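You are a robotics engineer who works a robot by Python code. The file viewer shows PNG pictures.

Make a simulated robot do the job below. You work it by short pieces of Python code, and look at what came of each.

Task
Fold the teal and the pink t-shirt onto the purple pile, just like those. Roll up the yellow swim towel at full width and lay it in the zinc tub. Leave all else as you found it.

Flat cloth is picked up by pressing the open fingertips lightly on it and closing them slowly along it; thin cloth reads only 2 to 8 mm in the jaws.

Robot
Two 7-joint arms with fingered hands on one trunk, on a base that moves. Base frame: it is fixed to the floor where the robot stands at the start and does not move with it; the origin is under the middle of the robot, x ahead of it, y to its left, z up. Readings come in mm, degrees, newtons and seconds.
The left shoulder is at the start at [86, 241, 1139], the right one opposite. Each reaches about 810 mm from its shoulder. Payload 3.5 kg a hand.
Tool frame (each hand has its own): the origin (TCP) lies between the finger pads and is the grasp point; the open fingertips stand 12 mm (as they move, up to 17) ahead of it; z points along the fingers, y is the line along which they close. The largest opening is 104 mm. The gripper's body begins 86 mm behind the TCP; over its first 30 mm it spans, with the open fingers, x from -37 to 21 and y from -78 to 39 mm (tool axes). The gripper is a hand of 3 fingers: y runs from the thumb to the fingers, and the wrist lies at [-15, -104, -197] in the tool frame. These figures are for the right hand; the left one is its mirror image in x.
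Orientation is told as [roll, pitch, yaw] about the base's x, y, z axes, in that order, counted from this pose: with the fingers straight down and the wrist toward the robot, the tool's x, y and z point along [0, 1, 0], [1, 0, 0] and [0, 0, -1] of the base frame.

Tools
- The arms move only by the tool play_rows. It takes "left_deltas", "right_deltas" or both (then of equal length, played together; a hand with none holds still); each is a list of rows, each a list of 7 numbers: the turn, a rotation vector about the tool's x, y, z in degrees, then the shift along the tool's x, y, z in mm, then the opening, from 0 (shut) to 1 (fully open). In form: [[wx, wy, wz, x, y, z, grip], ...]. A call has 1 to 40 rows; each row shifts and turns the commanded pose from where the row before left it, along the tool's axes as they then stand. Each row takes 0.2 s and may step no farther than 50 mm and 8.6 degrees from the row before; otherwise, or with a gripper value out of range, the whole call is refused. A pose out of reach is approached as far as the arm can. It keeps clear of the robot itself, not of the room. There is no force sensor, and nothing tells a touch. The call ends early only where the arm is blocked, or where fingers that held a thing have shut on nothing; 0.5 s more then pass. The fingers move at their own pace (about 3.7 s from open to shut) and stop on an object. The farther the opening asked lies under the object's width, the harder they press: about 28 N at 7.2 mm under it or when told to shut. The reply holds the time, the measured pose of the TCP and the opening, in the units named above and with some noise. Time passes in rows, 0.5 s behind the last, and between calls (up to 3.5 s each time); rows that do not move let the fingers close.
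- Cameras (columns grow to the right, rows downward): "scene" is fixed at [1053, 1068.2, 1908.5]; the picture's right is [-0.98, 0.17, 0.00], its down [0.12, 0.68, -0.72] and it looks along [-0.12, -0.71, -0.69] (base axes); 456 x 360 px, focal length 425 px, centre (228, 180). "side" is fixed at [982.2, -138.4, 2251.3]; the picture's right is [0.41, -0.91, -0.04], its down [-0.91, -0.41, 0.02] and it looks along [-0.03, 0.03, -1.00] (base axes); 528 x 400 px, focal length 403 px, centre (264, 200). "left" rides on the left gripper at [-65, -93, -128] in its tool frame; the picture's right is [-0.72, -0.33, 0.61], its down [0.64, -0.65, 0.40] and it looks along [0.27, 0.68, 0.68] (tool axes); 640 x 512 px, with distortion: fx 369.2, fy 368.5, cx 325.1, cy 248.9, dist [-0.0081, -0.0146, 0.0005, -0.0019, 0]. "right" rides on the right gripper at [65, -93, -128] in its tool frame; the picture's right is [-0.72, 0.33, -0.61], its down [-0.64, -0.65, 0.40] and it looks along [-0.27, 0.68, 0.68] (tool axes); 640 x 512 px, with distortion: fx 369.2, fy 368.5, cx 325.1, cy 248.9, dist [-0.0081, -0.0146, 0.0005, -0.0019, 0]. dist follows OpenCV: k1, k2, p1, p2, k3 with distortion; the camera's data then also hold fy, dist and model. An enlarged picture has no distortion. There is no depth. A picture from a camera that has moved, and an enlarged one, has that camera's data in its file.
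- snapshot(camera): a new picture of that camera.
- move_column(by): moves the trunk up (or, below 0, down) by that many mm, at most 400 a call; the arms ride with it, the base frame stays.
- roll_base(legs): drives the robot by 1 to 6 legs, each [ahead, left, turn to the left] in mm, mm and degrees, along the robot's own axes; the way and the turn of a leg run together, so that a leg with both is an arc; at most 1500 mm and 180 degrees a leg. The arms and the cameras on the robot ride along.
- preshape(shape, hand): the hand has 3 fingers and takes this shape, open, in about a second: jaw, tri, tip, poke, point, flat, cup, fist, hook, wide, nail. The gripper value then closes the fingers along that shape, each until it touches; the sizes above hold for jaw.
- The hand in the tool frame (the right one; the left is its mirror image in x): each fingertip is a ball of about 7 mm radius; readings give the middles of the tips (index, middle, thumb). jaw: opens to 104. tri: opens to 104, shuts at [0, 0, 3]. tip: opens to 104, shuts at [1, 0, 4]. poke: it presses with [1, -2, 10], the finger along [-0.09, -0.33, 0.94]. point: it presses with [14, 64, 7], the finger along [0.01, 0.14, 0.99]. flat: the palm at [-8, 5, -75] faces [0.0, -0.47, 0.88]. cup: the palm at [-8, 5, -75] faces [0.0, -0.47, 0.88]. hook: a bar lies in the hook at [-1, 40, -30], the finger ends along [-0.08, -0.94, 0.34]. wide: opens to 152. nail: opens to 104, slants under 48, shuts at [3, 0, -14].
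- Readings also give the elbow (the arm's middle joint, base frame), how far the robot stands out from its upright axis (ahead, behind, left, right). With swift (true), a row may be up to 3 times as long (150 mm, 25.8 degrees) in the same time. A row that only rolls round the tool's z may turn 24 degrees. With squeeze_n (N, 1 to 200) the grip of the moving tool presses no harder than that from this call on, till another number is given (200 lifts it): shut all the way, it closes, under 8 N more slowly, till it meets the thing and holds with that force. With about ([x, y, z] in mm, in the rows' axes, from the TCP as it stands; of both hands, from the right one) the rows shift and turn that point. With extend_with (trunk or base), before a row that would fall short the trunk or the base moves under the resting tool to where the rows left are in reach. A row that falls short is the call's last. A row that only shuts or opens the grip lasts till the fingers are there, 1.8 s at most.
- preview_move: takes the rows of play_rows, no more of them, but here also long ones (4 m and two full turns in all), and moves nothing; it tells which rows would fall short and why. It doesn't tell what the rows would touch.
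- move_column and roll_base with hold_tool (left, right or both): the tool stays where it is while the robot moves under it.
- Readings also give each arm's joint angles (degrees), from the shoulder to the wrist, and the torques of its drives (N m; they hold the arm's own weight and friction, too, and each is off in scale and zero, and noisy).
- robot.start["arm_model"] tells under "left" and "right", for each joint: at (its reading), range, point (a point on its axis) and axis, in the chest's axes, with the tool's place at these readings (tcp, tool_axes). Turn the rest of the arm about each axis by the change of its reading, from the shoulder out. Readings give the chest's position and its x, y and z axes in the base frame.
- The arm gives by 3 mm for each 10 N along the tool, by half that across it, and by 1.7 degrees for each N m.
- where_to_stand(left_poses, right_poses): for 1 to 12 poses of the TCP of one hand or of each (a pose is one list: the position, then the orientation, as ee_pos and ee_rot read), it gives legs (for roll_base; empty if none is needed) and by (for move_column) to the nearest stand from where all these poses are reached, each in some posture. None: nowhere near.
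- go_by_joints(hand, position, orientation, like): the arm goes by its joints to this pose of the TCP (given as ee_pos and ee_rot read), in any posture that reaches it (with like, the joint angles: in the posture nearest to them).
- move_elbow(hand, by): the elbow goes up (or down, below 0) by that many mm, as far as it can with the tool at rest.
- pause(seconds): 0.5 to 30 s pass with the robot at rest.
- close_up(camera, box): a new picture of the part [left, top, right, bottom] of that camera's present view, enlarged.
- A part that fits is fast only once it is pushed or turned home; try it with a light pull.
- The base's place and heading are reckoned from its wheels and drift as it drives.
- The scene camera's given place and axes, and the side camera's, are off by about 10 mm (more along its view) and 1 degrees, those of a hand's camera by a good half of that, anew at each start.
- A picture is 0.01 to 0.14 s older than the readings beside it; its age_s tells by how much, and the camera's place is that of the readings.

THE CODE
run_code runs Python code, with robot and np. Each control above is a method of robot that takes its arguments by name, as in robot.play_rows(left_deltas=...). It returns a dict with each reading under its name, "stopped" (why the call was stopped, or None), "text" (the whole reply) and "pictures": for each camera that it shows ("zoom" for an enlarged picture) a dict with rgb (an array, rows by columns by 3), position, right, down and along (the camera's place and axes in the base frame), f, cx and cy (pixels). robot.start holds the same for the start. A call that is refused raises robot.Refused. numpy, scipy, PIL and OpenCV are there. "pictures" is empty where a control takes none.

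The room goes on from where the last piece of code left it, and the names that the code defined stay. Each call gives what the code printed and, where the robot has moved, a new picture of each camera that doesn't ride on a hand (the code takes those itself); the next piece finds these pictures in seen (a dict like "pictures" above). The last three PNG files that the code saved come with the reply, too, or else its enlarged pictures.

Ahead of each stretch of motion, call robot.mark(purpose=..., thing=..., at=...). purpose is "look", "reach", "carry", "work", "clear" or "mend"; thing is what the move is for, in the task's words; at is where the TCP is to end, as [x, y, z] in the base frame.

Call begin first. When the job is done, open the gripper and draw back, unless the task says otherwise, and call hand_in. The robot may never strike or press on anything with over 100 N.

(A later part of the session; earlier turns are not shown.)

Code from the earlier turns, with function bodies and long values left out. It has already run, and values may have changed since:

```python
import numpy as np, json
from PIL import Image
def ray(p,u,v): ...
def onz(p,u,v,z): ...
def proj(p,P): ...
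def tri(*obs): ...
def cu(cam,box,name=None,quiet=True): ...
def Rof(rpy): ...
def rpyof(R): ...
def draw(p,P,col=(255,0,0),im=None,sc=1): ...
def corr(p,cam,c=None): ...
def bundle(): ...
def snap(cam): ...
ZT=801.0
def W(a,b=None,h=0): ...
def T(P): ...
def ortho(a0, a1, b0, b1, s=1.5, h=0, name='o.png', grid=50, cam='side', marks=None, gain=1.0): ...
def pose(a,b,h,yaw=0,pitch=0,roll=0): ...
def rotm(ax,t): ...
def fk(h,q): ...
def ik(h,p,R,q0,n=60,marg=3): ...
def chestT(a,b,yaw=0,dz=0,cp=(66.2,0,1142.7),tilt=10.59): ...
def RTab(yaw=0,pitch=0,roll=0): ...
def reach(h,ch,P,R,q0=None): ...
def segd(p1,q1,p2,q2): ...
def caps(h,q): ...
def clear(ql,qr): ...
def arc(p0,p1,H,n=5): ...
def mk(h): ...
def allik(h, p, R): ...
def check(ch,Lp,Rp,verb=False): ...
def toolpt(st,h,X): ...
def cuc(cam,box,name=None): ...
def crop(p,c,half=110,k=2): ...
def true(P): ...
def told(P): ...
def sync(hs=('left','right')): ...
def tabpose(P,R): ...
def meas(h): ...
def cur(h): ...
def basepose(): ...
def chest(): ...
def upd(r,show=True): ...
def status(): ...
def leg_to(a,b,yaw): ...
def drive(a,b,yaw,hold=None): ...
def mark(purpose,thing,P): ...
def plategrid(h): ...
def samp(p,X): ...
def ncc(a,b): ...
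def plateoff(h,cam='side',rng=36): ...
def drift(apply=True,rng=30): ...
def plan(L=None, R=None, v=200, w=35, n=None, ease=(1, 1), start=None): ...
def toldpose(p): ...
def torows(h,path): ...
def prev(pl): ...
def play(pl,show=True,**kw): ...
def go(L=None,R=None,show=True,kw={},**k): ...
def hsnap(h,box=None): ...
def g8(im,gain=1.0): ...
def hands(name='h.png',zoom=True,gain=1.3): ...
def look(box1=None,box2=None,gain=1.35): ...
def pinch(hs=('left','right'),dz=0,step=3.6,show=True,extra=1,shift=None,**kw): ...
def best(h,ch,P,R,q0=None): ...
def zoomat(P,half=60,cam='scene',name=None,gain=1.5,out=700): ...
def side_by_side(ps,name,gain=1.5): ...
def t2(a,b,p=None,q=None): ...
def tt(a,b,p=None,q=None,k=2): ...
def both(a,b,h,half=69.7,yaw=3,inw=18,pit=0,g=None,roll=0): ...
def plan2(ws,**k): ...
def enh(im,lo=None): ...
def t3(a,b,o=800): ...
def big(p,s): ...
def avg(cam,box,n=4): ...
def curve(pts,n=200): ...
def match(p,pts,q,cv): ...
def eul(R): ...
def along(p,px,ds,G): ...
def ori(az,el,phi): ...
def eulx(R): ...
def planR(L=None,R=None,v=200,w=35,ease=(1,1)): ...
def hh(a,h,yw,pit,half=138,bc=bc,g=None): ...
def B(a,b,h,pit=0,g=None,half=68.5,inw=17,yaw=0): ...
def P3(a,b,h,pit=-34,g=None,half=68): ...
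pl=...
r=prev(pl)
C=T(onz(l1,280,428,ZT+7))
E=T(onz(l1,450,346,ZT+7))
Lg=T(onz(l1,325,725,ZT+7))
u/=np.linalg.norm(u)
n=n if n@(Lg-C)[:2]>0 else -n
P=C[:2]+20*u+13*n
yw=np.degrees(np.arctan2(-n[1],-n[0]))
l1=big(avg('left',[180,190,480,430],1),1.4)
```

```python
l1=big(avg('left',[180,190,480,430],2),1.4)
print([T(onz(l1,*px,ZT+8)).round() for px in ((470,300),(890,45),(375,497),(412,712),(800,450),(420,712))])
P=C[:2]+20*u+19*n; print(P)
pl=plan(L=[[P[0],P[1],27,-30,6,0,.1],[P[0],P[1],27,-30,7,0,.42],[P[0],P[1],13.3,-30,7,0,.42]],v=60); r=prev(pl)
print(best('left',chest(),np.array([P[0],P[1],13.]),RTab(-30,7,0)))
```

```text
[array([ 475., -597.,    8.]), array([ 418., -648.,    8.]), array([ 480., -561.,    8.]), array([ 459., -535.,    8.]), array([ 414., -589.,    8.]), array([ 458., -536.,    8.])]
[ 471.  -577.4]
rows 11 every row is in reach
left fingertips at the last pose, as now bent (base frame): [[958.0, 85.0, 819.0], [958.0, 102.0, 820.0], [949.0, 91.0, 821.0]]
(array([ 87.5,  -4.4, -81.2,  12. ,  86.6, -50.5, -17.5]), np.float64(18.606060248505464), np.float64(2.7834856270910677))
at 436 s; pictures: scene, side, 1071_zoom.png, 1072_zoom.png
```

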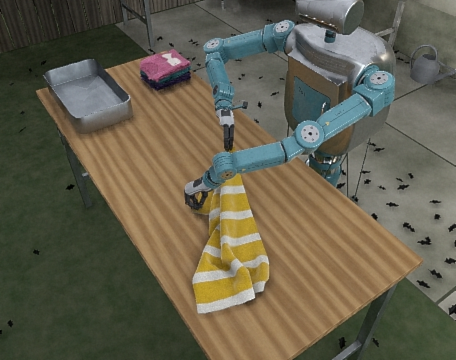

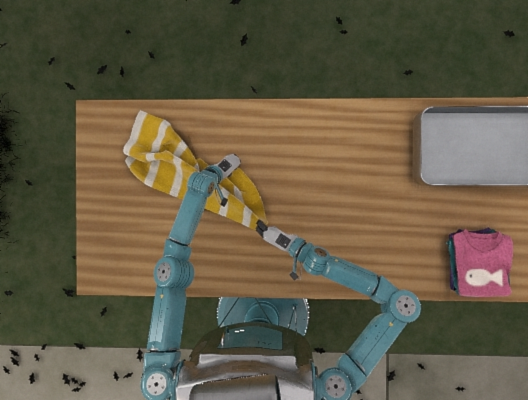

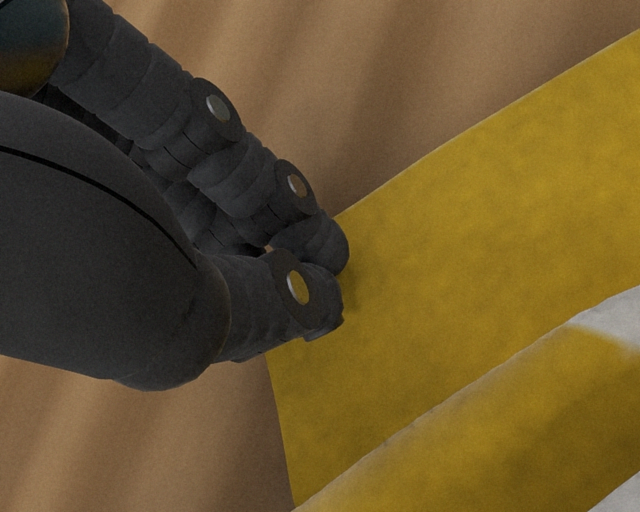

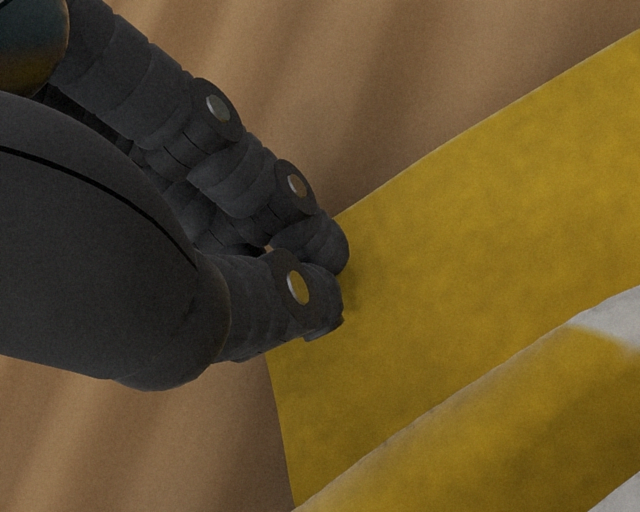

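```python
P=C[:2]+22*u+20*n
pl=plan(L=[[P[0],P[1],27,-32,6,0,.08],[P[0],P[1],26,-31,8,0,.44],[P[0],P[1],14.5,-31,8,0,.44]],v=60); r=prev(pl)
if 'every row' in r['text']:
    mark('mend','yellow swim towel second corner',[P[0],P[1],14.5]); play(pl,squeeze_n=12)
    l1=big(avg('left',[180,190,480,430],1),1.4); Image.fromarray(g8(l1['rgb'],1.3)).save('a1.png')
```

```text
rows 12 every row is in reach
left fingertips at the last pose, as now bent (base frame): [[957.0, 83.0, 820.0], [957.0, 100.0, 821.0], [947.0, 90.0, 822.0]]
left [ 466.2 -578.2   23.5  -29.8    6.8   -0.3] dev [-2.7 -0.3  9. ] w 43.4 tipz [4.5, 4.2, 3.1] q [84, 1, -63, 25, 64, -56, -10]
right [ 265.4 -692.   110.2   58.2  -32.    -0.1] dev [ 0.4 -0.   0.2] w 9.2 tipz [4.3, 3.0, 2.1] q [73, 48, -81, 117, 42, -21, 28]
t 439.3 base [-236.8 -664.1    0.4] chest z 1146.1
at 439 s; pictures: scene, side, a1.png
```

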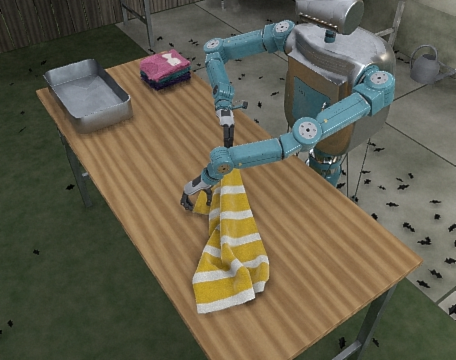

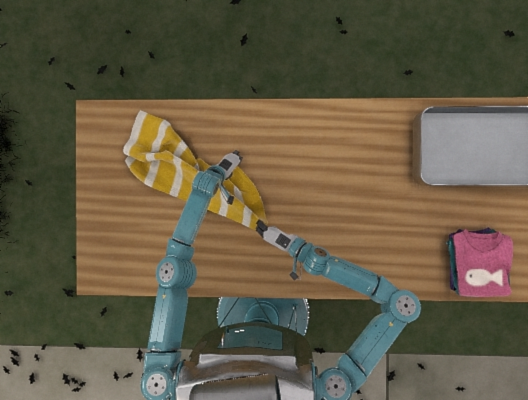

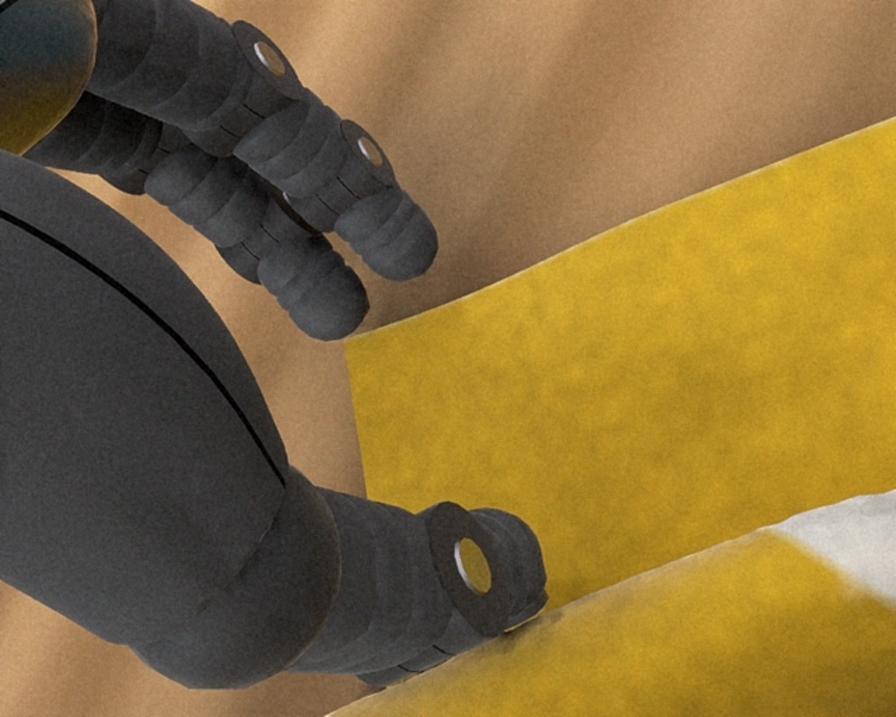

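```python
ch=chest()
print('now',best('left',ch,meas('left')[:3],RTab(*meas('left')[3:]))[0].round())
for yw,pt in ((-30,3),(-25,3),(-25,1),(-20,2),(-30,0),(-20,0)):
    print(yw,pt,best('left',ch,np.array([470,-579,12.]),RTab(yw,pt,0))[0].round())
```

```text
now [ 78.  -5. -23.  25.  28. -62. -17.]
-30 3 [ 72.  -6. -13.  32.  20. -62. -20.]
-25 3 [ 71.  -5. -19.  36.  20. -62. -11.]
-25 1 [ 70.  -0. -31.  41.  30. -60.  -6.]
-20 2 [ 70.  -1. -30.  41.  25. -61.   0.]
-30 0 [ 70.   0. -31.  40.  35. -59. -13.]
-20 0 [ 70.   3. -42.  45.  33. -58.   6.]
at 439 s; pictures: none, as the robot has not moved
```

```python
P=C[:2]+22*u+18*n
go(L=[[P[0],P[1],20,-28,2.5,0,.4],[P[0],P[1],11.6,-28,2.5,0,.4]],v=50,kw=dict(squeeze_n=12))
if meas('left')[2]<16.5:
    pinch(('left',),shift={'left':[-3,2,0]},extra=1,squeeze_n=12)
l1=big(avg('left',[180,190,480,430],1),1.4); Image.fromarray(g8(l1['rgb'],1.3)).save('a1.png')
```

```text
left [ 466.9 -578.9   20.1  -26.8    1.8   -0.3] dev [-3.3  0.5  8.5] w 41.7 tipz [3.9, 3.8, 2.4] q [79, 8, -64, 42, 58, -53, 3]
right [ 265.4 -691.9  110.2   58.2  -32.    -0.1] dev [0.4 0.1 0.2] w 9.2 tipz [4.3, 3.0, 2.1] q [73, 48, -81, 117, 42, -21, 28]
t 440.4 base [-236.8 -664.1    0.4] chest z 1146.1
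at 440 s; pictures: scene, side, a1.png
```

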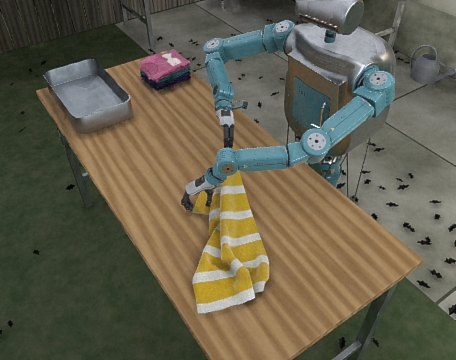

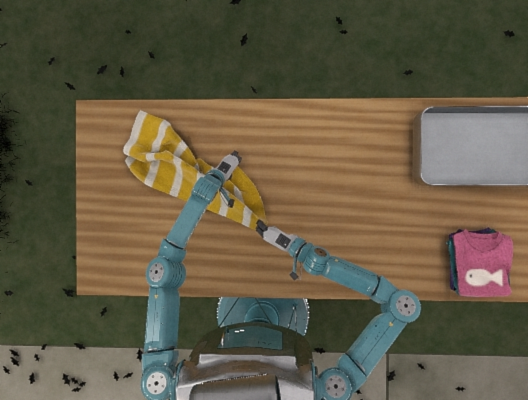

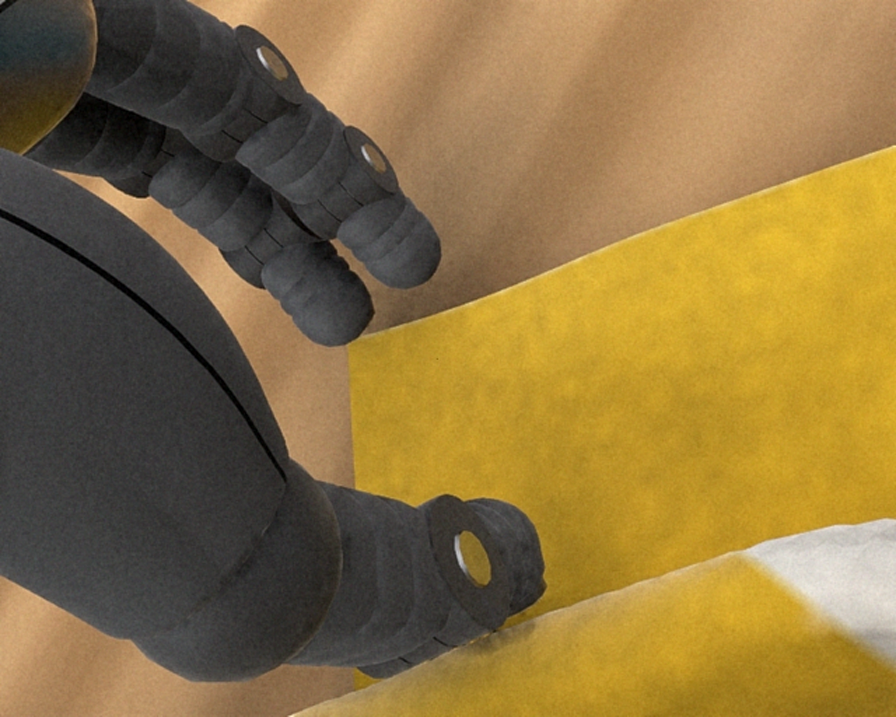

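```python
sync(('left',))
go(L=[[P[0],P[1],11.8,-28,2.5,0,.4]],v=50,kw=dict(squeeze_n=12))
if meas('left')[2]<17.5:
    pinch(('left',),shift={'left':[-3,2,0]},extra=1,squeeze_n=12)
l1=big(avg('left',[180,190,480,430],1),1.4); Image.fromarray(g8(l1['rgb'],1.3)).save('a1.png')
```

```text
left [ 470.5 -579.9   12.8  -27.8    2.2    0.3] dev [ 0.3 -0.5  1. ] w 41.9 tipz [3.9, 3.8, 2.4] q [80, 5, -64, 36, 60, -52, -2]
right [ 265.4 -691.9  110.3   58.2  -32.    -0.1] dev [0.4 0.1 0.3] w 9.2 tipz [4.3, 3.0, 2.1] q [73, 48, -81, 117, 42, -21, 28]
t 441.5 base [-236.8 -664.1    0.4] chest z 1146.1
left [ 467.7 -578.3   12.8  -27.7    2.2    0.3] dev [ 0.5 -0.9  1. ] w 9.0 tipz [2.6, 2.2, 0.7] q [79, 7, -64, 39, 59, -52, 0]
right [ 265.4 -691.9  110.2   58.2  -32.    -0.1] dev [0.4 0.1 0.2] w 9.2 tipz [4.3, 3.0, 2.1] q [73, 48, -81, 117, 42, -21, 28]
t 444.8 base [-236.8 -664.1    0.4] chest z 1146.1
at 445 s; pictures: scene, side, a1.png
```

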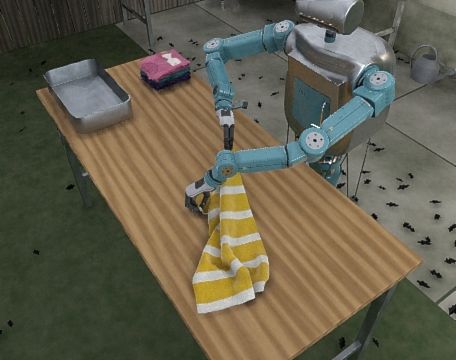

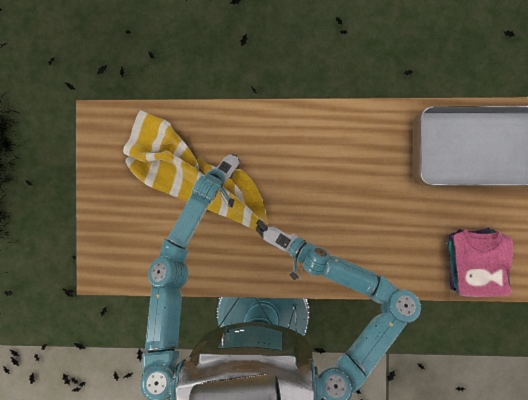

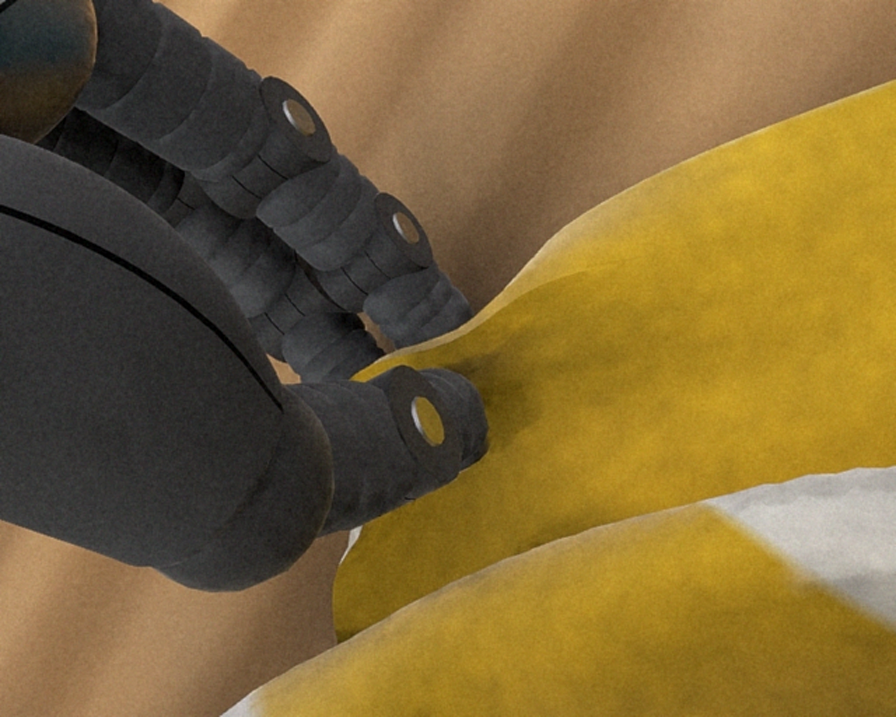

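```python
Lw=[[415,-565,170,-30,-14,0],[335,-535,400,-30,-32,0],[275,-525,635,-30,-50,0]]
Rw=[[268,-765,215,56,-34,0],[265,-795,410,54,-42,0],[275,-803,635,52,-52,0]]
print(check(chest(),[np.array(x,float) for x in Lw],[np.array(x,float) for x in Rw],True))
pl=plan(L=Lw,R=Rw,v=200); r=prev(pl); print(np.linalg.norm(pl['left'][:,:3]-pl['right'][:,:3],axis=1).round())
if 'every row' in r['text']:
    mark('work','yellow swim towel: spread it',[275,-525,635]); play(pl,squeeze_n=12)
    ps=look([130,130,350,297],[150,0,400,230]); ph=hands('h.png',zoom=False)
```

```text
[ 71.  25. -45.  90.  46. -68.  15.] 47 0 [ 61.  57. -47. 124.  76. -37.   2.] 78 0 clr 161
[ 81.  28. -24. 112.  51. -88.  22.] 27 0 [ 77.  52. -28. 119.  89. -56.   7.] 59 0 clr 221
[ 108.   13.   -9.   99.   45. -100.   16.] 15 0 [106.  25. -13.  88.  77. -82.   6.] 33 0 clr 233
(0, 15, 161, 87, 123)
rows 19 every row is in reach
left fingertips at the last pose, as now bent (base frame): [[764.0, 43.0, 1441.0], [764.0, 60.0, 1441.0], [752.0, 48.0, 1430.0]]
right fingertips at the last pose, as now bent (base frame): [[879.0, -187.0, 1441.0], [895.0, -191.0, 1442.0], [880.0, -199.0, 1430.0]]
[251. 249. 249. 251. 252. 253. 255. 258. 262. 265. 268. 270. 271. 273. 275. 276. 278. 278. 278.]
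left [ 272.1 -526.5  634.9  -29.9  -50.3    0. ] dev [-2.9 -1.5 -0.1] w 5.0 tipz [3.8, 3.6, 1.4] q [117, 35, -35, 100, 65, -79, 31]
right [ 275.4 -803.1  634.8   52.1  -52.    -0.2] dev [ 0.4 -0.1 -0.2] w 9.2 tipz [3.7, 3.0, 1.2] q [133, 50, -68, 88, 115, -46, 1]
t 449.1 base [-236.8 -664.1    0.4] chest z 1145.9
at 452 s; pictures: scene, side, a1.png, a2.png, h.png
```

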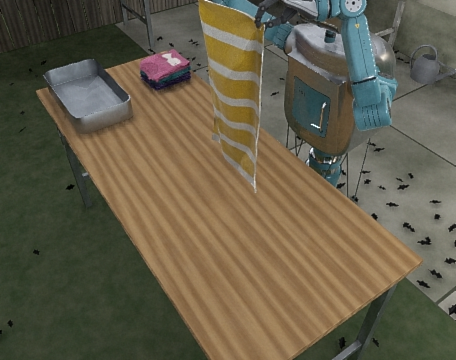

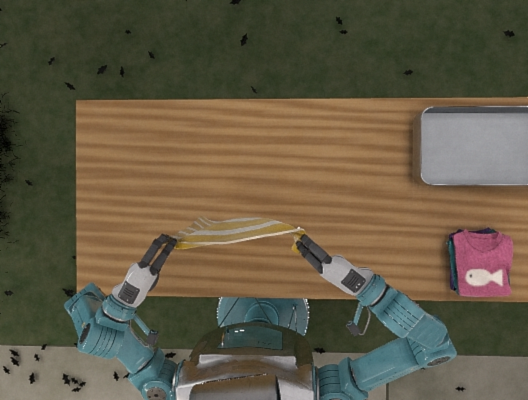

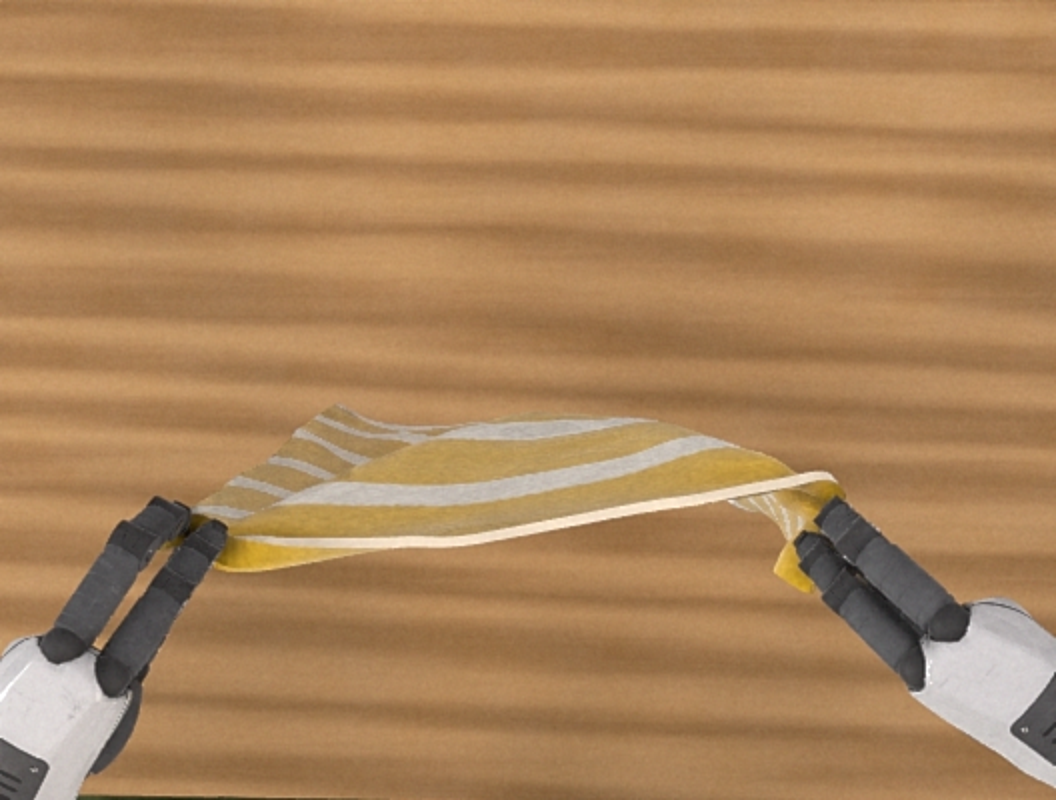

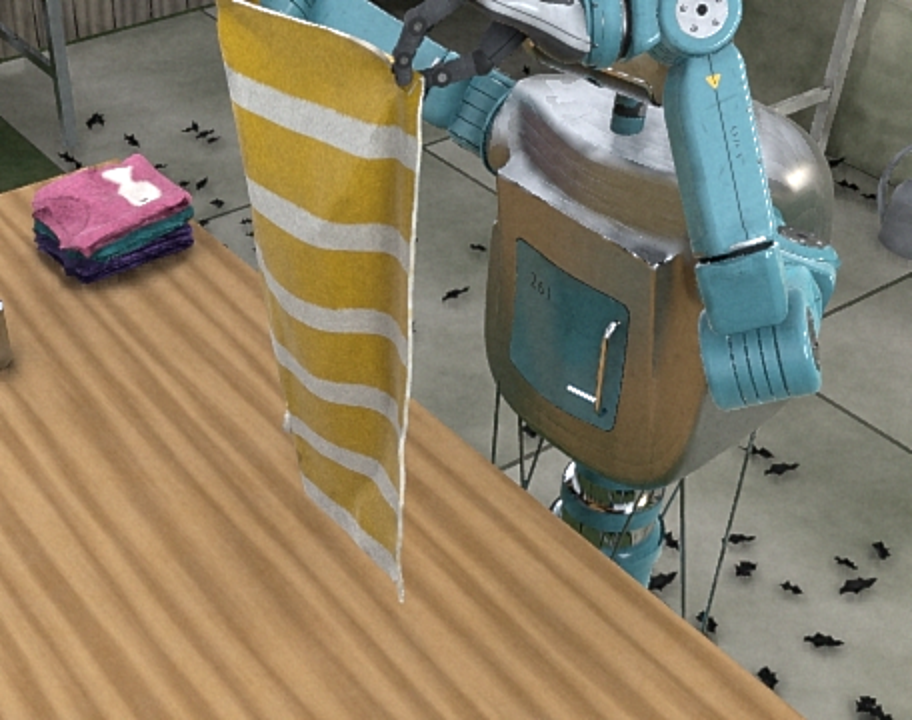

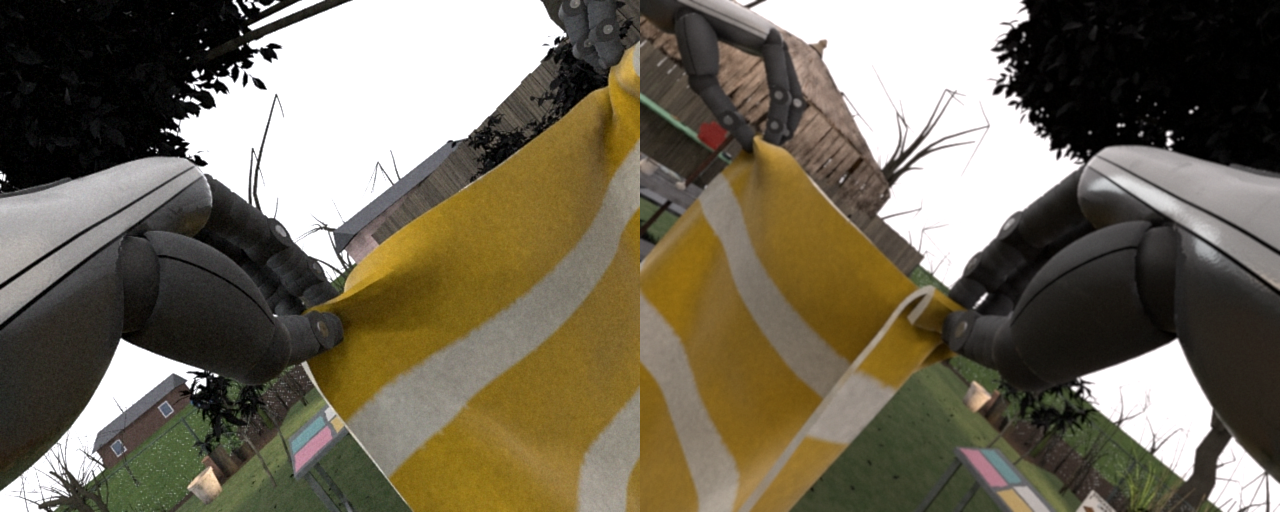

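```python
z1=big(ps['side'],2); z2=big(ps['scene'],2); X,r_=tri((z1,335,405),(z2,402,602)); print('bottom corner',T(X).round(),r_)
tb=-760
def tw(a,h,yl,yr,pl_,pr_,half=139): return [a,tb+half,h,yl,pl_,0,None],[a,tb-half,h,yr,pr_,0,None]
ws=[tw(-30,630,-45,62,-50,-50),tw(-25,335,-55,68,-33,-33),tw(85,228,-45,72,-33,-33),tw(185,125,-35,76,-30,-30),tw(262,36,-28,78,-25,-28)]
L,R=zip(*ws); print(check(chestT(-415,tb),[np.array(x[:6],float) for x in L],[np.array(x[:6],float) for x in R],True))
```

```text
bottom corner [ 301. -473.   80.] [2.7, 2.7]
[114.  32. -13. 111.  79. -94.  33.] 21 0 [110.  33. -11. 102.  95. -85.  19.] 30 0 clr 236
[ 56.  53.  -5. 143.  89. -71.  18.] 44 0 [ 56.  54.  -8. 134. 104. -68.  -1.] 47 0 clr 232
[ 51.  58. -32. 132.  63. -47.  17.] 68 0 [ 58.  54. -34. 110. 110. -54. -36.] 54 0 clr 232
[ 58.  49. -53. 110.  42. -36.  25.] 72 0 [ 67.  39. -50.  73. 118. -60. -65.] 46 0 clr 230
[ 70.  38. -74.  83.  34. -26.  37.] 61 0 [ 77.   8.   0.  12.  69. -82. -98.] 31 17 clr 226
(17, 20, 225, 12, 142)
at 452 s; pictures: none, as the robot has not moved
```

```python
mark('work','yellow swim towel: lay it flat',[80,-621,635])
drive(-430,tb,0)
cl,cr=cur('left'),cur('right'); tb=(cl[1]+cr[1])/2; print(tb)
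def tw(a,h,yl,yr,pl_,pr_,half=139): return [a,tb+half,h,yl,pl_,0,None],[a,tb-half,h,yr,pr_,0,None]
a0=basepose()[0]+430
ws=[tw(a0-42,612,-45,62,-48,-48)]
wsB=[tw(a0-38,470,-52,66,-40,-40),tw(a0-22,315,-55,68,-33,-33),tw(a0+75,215,-45,68,-33,-33),tw(a0+170,118,-35,67,-31,-33),tw(a0+250,36,-28,65,-25,-33)]
r=prev(plan2(ws+wsB,v=200)); pl=plan2(ws,v=90)
if 'every row' in r['text']:
    play(pl,squeeze_n=12); ps=look([190,250,390,400],[190,0,400,190])
```

```text
left [  76.5 -625.7  634.3  -30.3  -50.3    0. ] dev [0. 0. 0.] w 4.9 tipz [3.8, 3.6, 0.8] q [117, 35, -35, 100, 65, -79, 31]
right [  77.6 -902.6  634.5   51.6  -52.    -0.2] dev [0. 0. 0.] w 9.2 tipz [3.7, 3.0, 1.2] q [133, 50, -68, 88, 115, -46, 2]
t 454.9 base [-434.3 -758.4   -0.1] chest z 1145.9
-764.1736573147896
rows 23 every row is in reach
left fingertips at the last pose, as now bent (base frame): [[786.0, -57.0, 838.0], [785.0, -40.0, 838.0], [772.0, -52.0, 834.0]]
right fingertips at the last pose, as now bent (base frame): [[895.0, -288.0, 840.0], [911.0, -289.0, 840.0], [899.0, -303.0, 833.0]]
left [ -46.7 -625.1  612.3  -44.9  -48.1    0. ] dev [-0.4  0.   0.3] w 4.6 tipz [4.1, 3.6, 1.1] q [115, 41, -22, 113, 85, -84, 35]
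right [ -46.7 -903.5  611.8   61.8  -48.3    0.4] dev [-0.4 -0.3 -0.2] w 9.2 tipz [3.7, 3.0, 0.8] q [134, 61, -61, 104, 127, -53, 4]
t 457.8 base [-434.5 -758.5   -0.1] chest z 1145.2
at 460 s; pictures: scene, side, a1.png, a2.png
```

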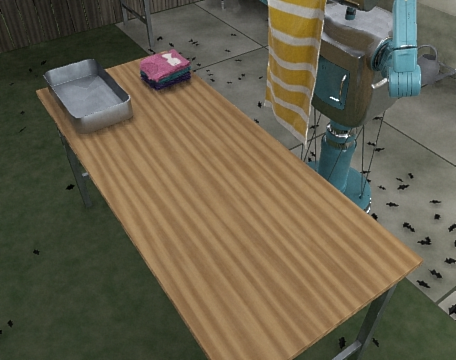

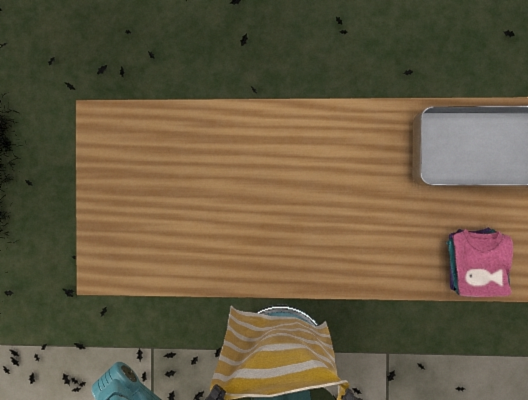

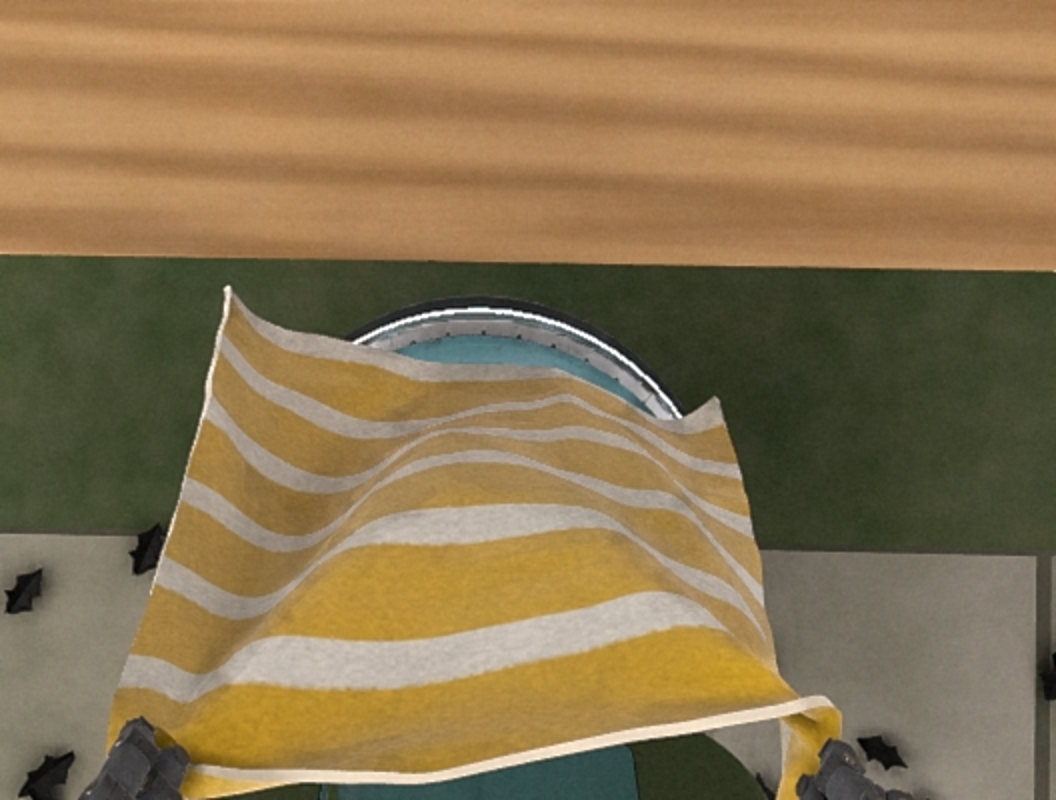

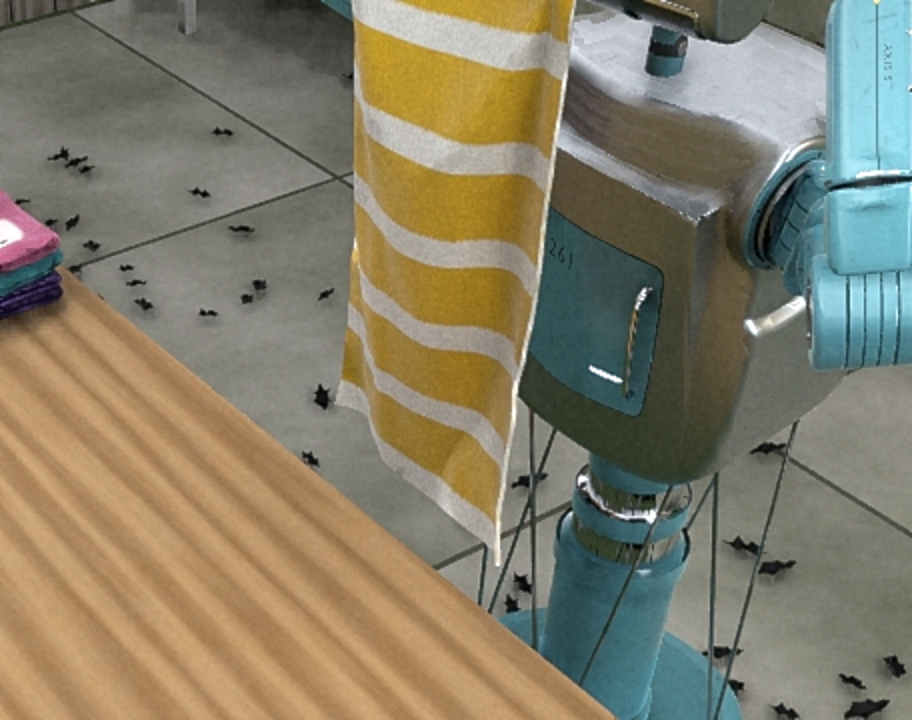

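```python
pl=plan2(wsB,v=210); r=prev(pl)
if 'every row' in r['text']:
    mark('work','yellow swim towel: lay it flat',[445,tb+139,36]); play(pl,squeeze_n=12)
    drift(rng=25)
    bp=basepose(); drive(-237,bp[1],bp[2]); drift(rng=25)
    raw=ortho(-60,520,-1020,-500,s=1.7,h=4,name='o.png',gain=1.15)
    ps=look(None,[140,80,320,222]); ph=hands('h.png',zoom=False)
```

```text
rows 19 every row is in reach
left fingertips at the last pose, as now bent (base frame): [[787.0, -57.0, 838.0], [785.0, -40.0, 838.0], [772.0, -53.0, 834.0]]
right fingertips at the last pose, as now bent (base frame): [[895.0, -288.0, 840.0], [911.0, -289.0, 840.0], [898.0, -303.0, 834.0]]
left [ 245.  -624.7   36.1  -27.8  -25.1   -0.1] dev [-0.7  0.5  0.1] w 4.3 tipz [4.3, 3.6, 1.7] q [48, 24, -34, 82, 39, -40, 0]
right [ 244.4 -902.8   36.5   65.3  -33.    -0.1] dev [-1.3  0.3  0.5] w 7.0 tipz [4.2, 3.0, 0.6] q [73, 24, -65, 35, 139, -54, -92]
t 465.7 base [-434.5 -758.5   -0.1] chest z 1146.1
left offset (a,b) [1.1 1.9] ncc 0.83
right offset (a,b) [-0.4  2.6] ncc 0.96
turn -0.18 base [-434.1 -754.2   -0.3]
left [ 445.1 -623.    35.9  -28.   -25.1   -0.1] dev [0. 0. 0.] w 4.3 tipz [4.3, 3.6, 1.7] q [48, 24, -34, 82, 39, -40, 0]
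right [ 443.9 -901.4   35.9   65.   -32.9   -0.1] dev [0. 0. 0.] w 7.0 tipz [4.2, 3.0, 0.6] q [73, 24, -65, 35, 139, -54, -92]
t 469.3 base [-235.7 -759.6   -0.5] chest z 1146.0
left offset (a,b) [-1.1 -1.9] ncc 0.84
right offset (a,b) [-1.6 -1.2] ncc 0.96
turn -0.07 base [-237.1 -760.4   -0.6]
at 471 s; pictures: scene, side, o.png, a2.png, h.png
```

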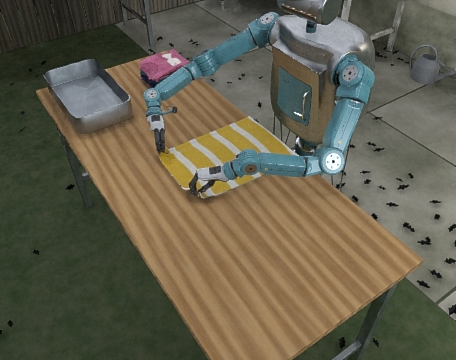

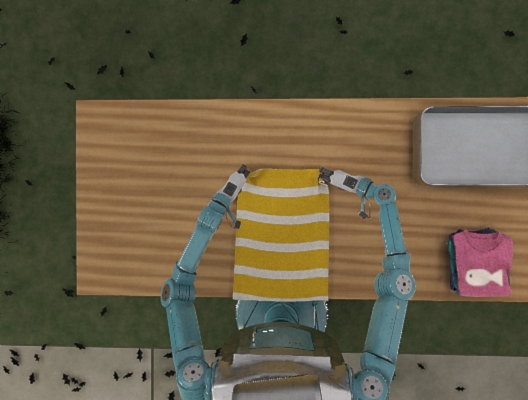

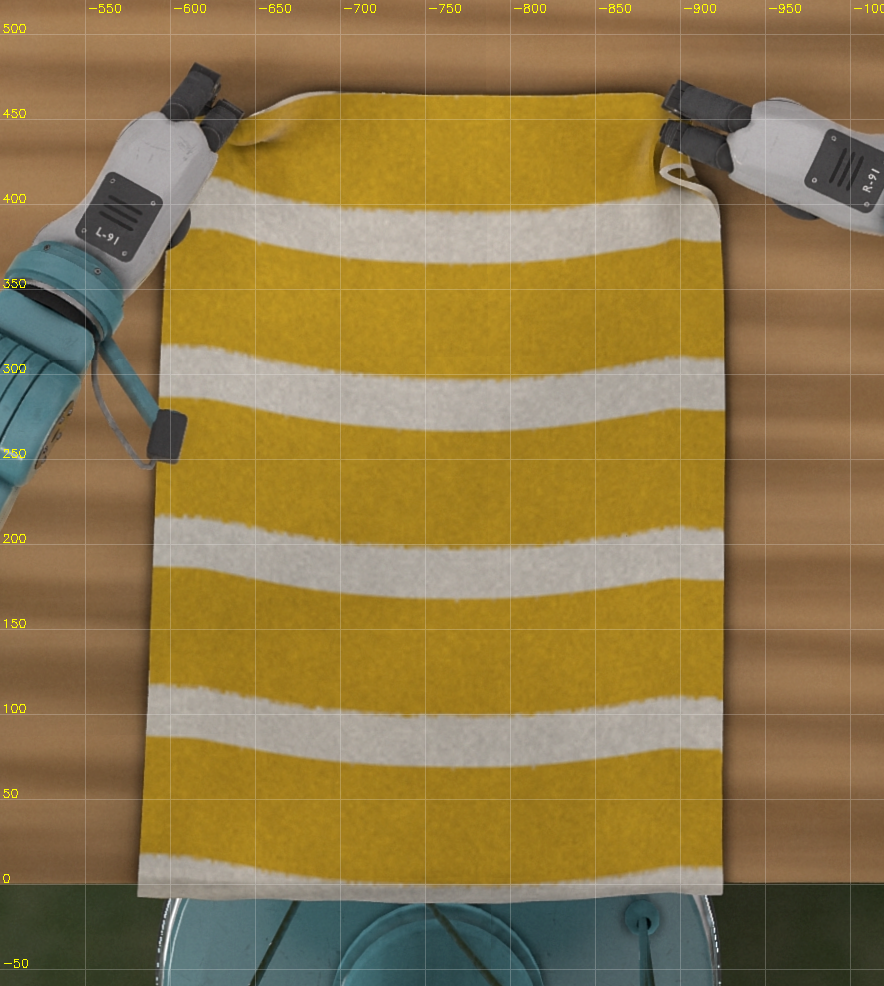

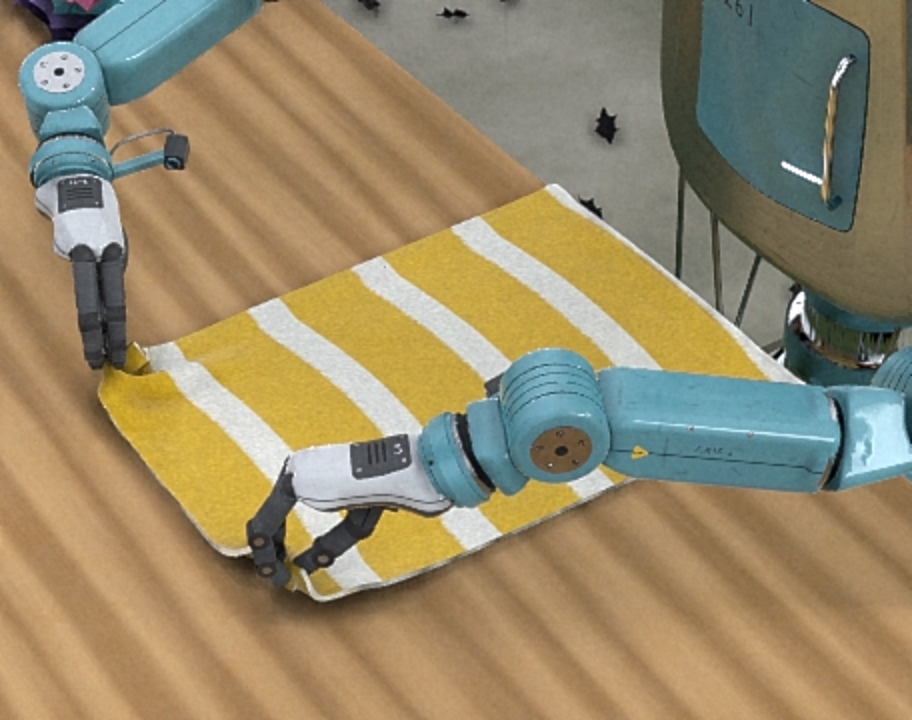

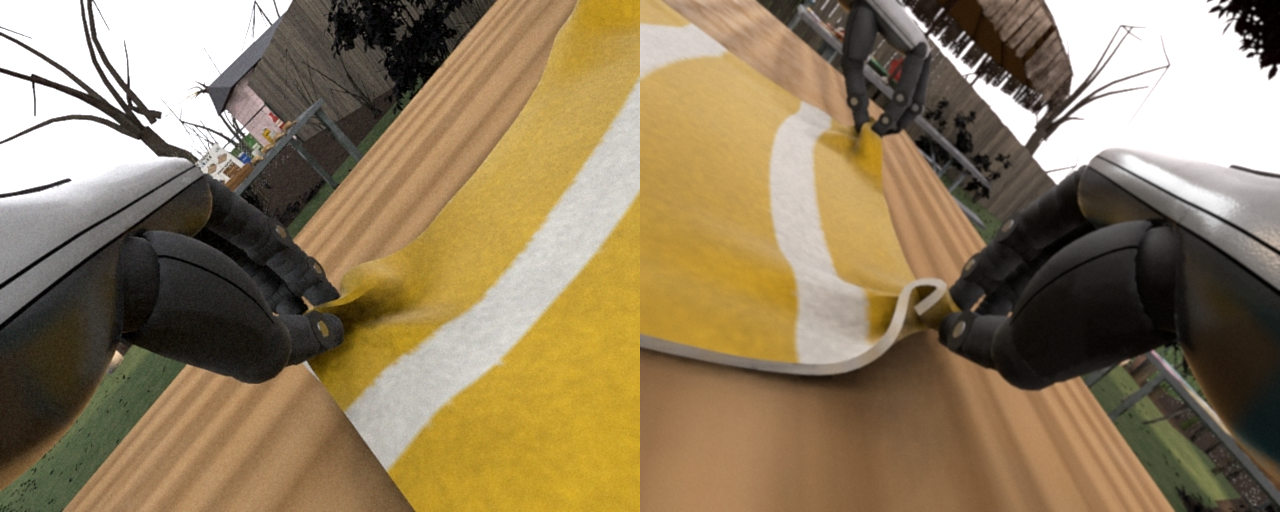

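```python
Rw=[[453,-911,25,62,-32,0,0],[453,-914,25,60,-32,0,.22],[450,-935,50,50,-28,0,.3],[448,-890,75,20,-10,0,.36],[452,-845,48,3,0,0,.38]]
print(check(chest(),[cur('left')]*5,[np.array(x[:6],float) for x in Rw],True))
pl=plan(R=Rw,v=150); r=prev(pl)
if 'every row' in r['text']:
    mark('reach','yellow swim towel far edge',[452,-845,48]); play(pl,squeeze_n=12)
    raw=ortho(250,520,-1000,-540,s=2,h=4,name='o.png',gain=1.15)
    ps=look(None,[140,125,240,204]); ph=hands('h.png',zoom=False)
```

```text
[ 70.  37. -75.  82.  34. -25.  37.] 60 0 [ 70.  20. -51.  30. 126. -57. -91.] 38 0 clr 237
[ 70.  37. -75.  82.  34. -25.  37.] 60 0 [ 70.  23. -57.  36. 130. -52. -88.] 34 0 clr 240
[ 70.  37. -75.  82.  34. -25.  37.] 60 0 [ 71.  36. -66.  60. 122. -34. -64.] 42 0 clr 259
[ 70.  37. -75.  82.  34. -25.  37.] 60 0 [ 69.  25. -53.  77.  40. -58.  22.] 48 0 clr 212
[ 70.  37. -75.  82.  34. -25.  37.] 60 0 [ 72.   8. -52.  61.  27. -71.  37.] 31 0 clr 133
(0, 31, 133, 29, 81)
rows 16 right hand would fall short: row 11, 12, 13, 14, 15, 16 (row 11: joint 3 at its end (1 is at the shoulder); short by 10.0 mm and 6.0 degrees; another posture of the arm reaches the last pose; with extend_with the robot looks for a place from which the rows are in reach)
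right fingertips at the last pose, as now bent (base frame): [[1065.0, -144.0, 845.0], [1073.0, -160.0, 846.0], [1053.0, -156.0, 848.0]]
at 471 s; pictures: scene, side
```

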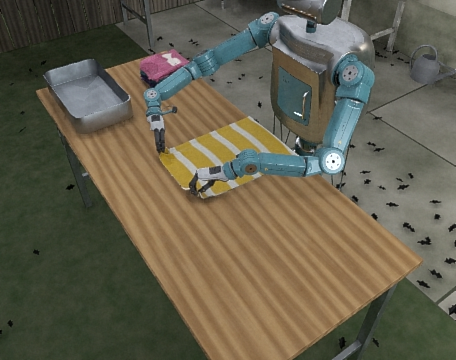

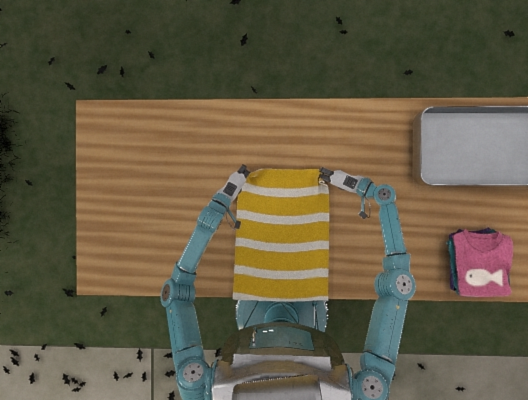

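```python
Rw=[[453,-911,25,62,-32,0,0],[453,-914,25,61,-31,0,.22],[444,-932,55,56,-15,0,.3],[440,-895,78,30,-2,0,.36],[452,-845,48,3,0,0,.38]]
print(check(chest(),[cur('left')]*5,[np.array(x[:6],float) for x in Rw],True))
pl=plan(R=Rw,v=150); r=prev(pl)
if 'every row' in r['text']:
    mark('reach','yellow swim towel far edge',[452,-845,48]); play(pl,squeeze_n=12)
    raw=ortho(250,520,-1000,-540,s=2,h=4,name='o.png',gain=1.15)
    ps=look(None,[140,125,240,204]); ph=hands('h.png',zoom=False)
```

```text
[ 70.  37. -75.  82.  34. -25.  37.] 60 0 [ 70.  20. -51.  30. 126. -57. -91.] 38 0 clr 237
[ 70.  37. -75.  82.  34. -25.  37.] 60 0 [ 70.  21. -51.  33. 123. -55. -87.] 41 0 clr 239
[ 70.  37. -75.  82.  34. -25.  37.] 60 0 [ 70.  26. -47.  53.  90. -57. -52.] 49 0 clr 254
[ 70.  37. -75.  82.  34. -25.  37.] 60 0 [ 69.  19. -42.  68.  47. -68.  -1.] 42 0 clr 217
[ 70.  37. -75.  82.  34. -25.  37.] 60 0 [ 67.   4. -41.  61.  18. -73.  31.] 27 0 clr 133
(0, 27, 133, 29, 81)
rows 18 every row is in reach
right fingertips at the last pose, as now bent (base frame): [[1065.0, -144.0, 845.0], [1073.0, -160.0, 846.0], [1053.0, -156.0, 848.0]]
left [ 444.1 -624.8   36.3  -28.1  -25.1   -0.1] dev [ 0.1 -0.2  0.4] w 4.3 tipz [4.3, 3.6, 1.7] q [48, 24, -34, 82, 38, -40, 0]
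right [ 452.4 -844.8   48.3    3.1   -0.2   -0.1] dev [0.4 0.2 0.3] w 40.5 tipz [4.1, 4.3, 2.4] q [104, 11, -119, 61, 72, -44, 64]
t 475.3 base [-236.5 -760.5   -0.6] chest z 1145.9
at 475 s; pictures: scene, side, o.png, a2.png, h.png
```

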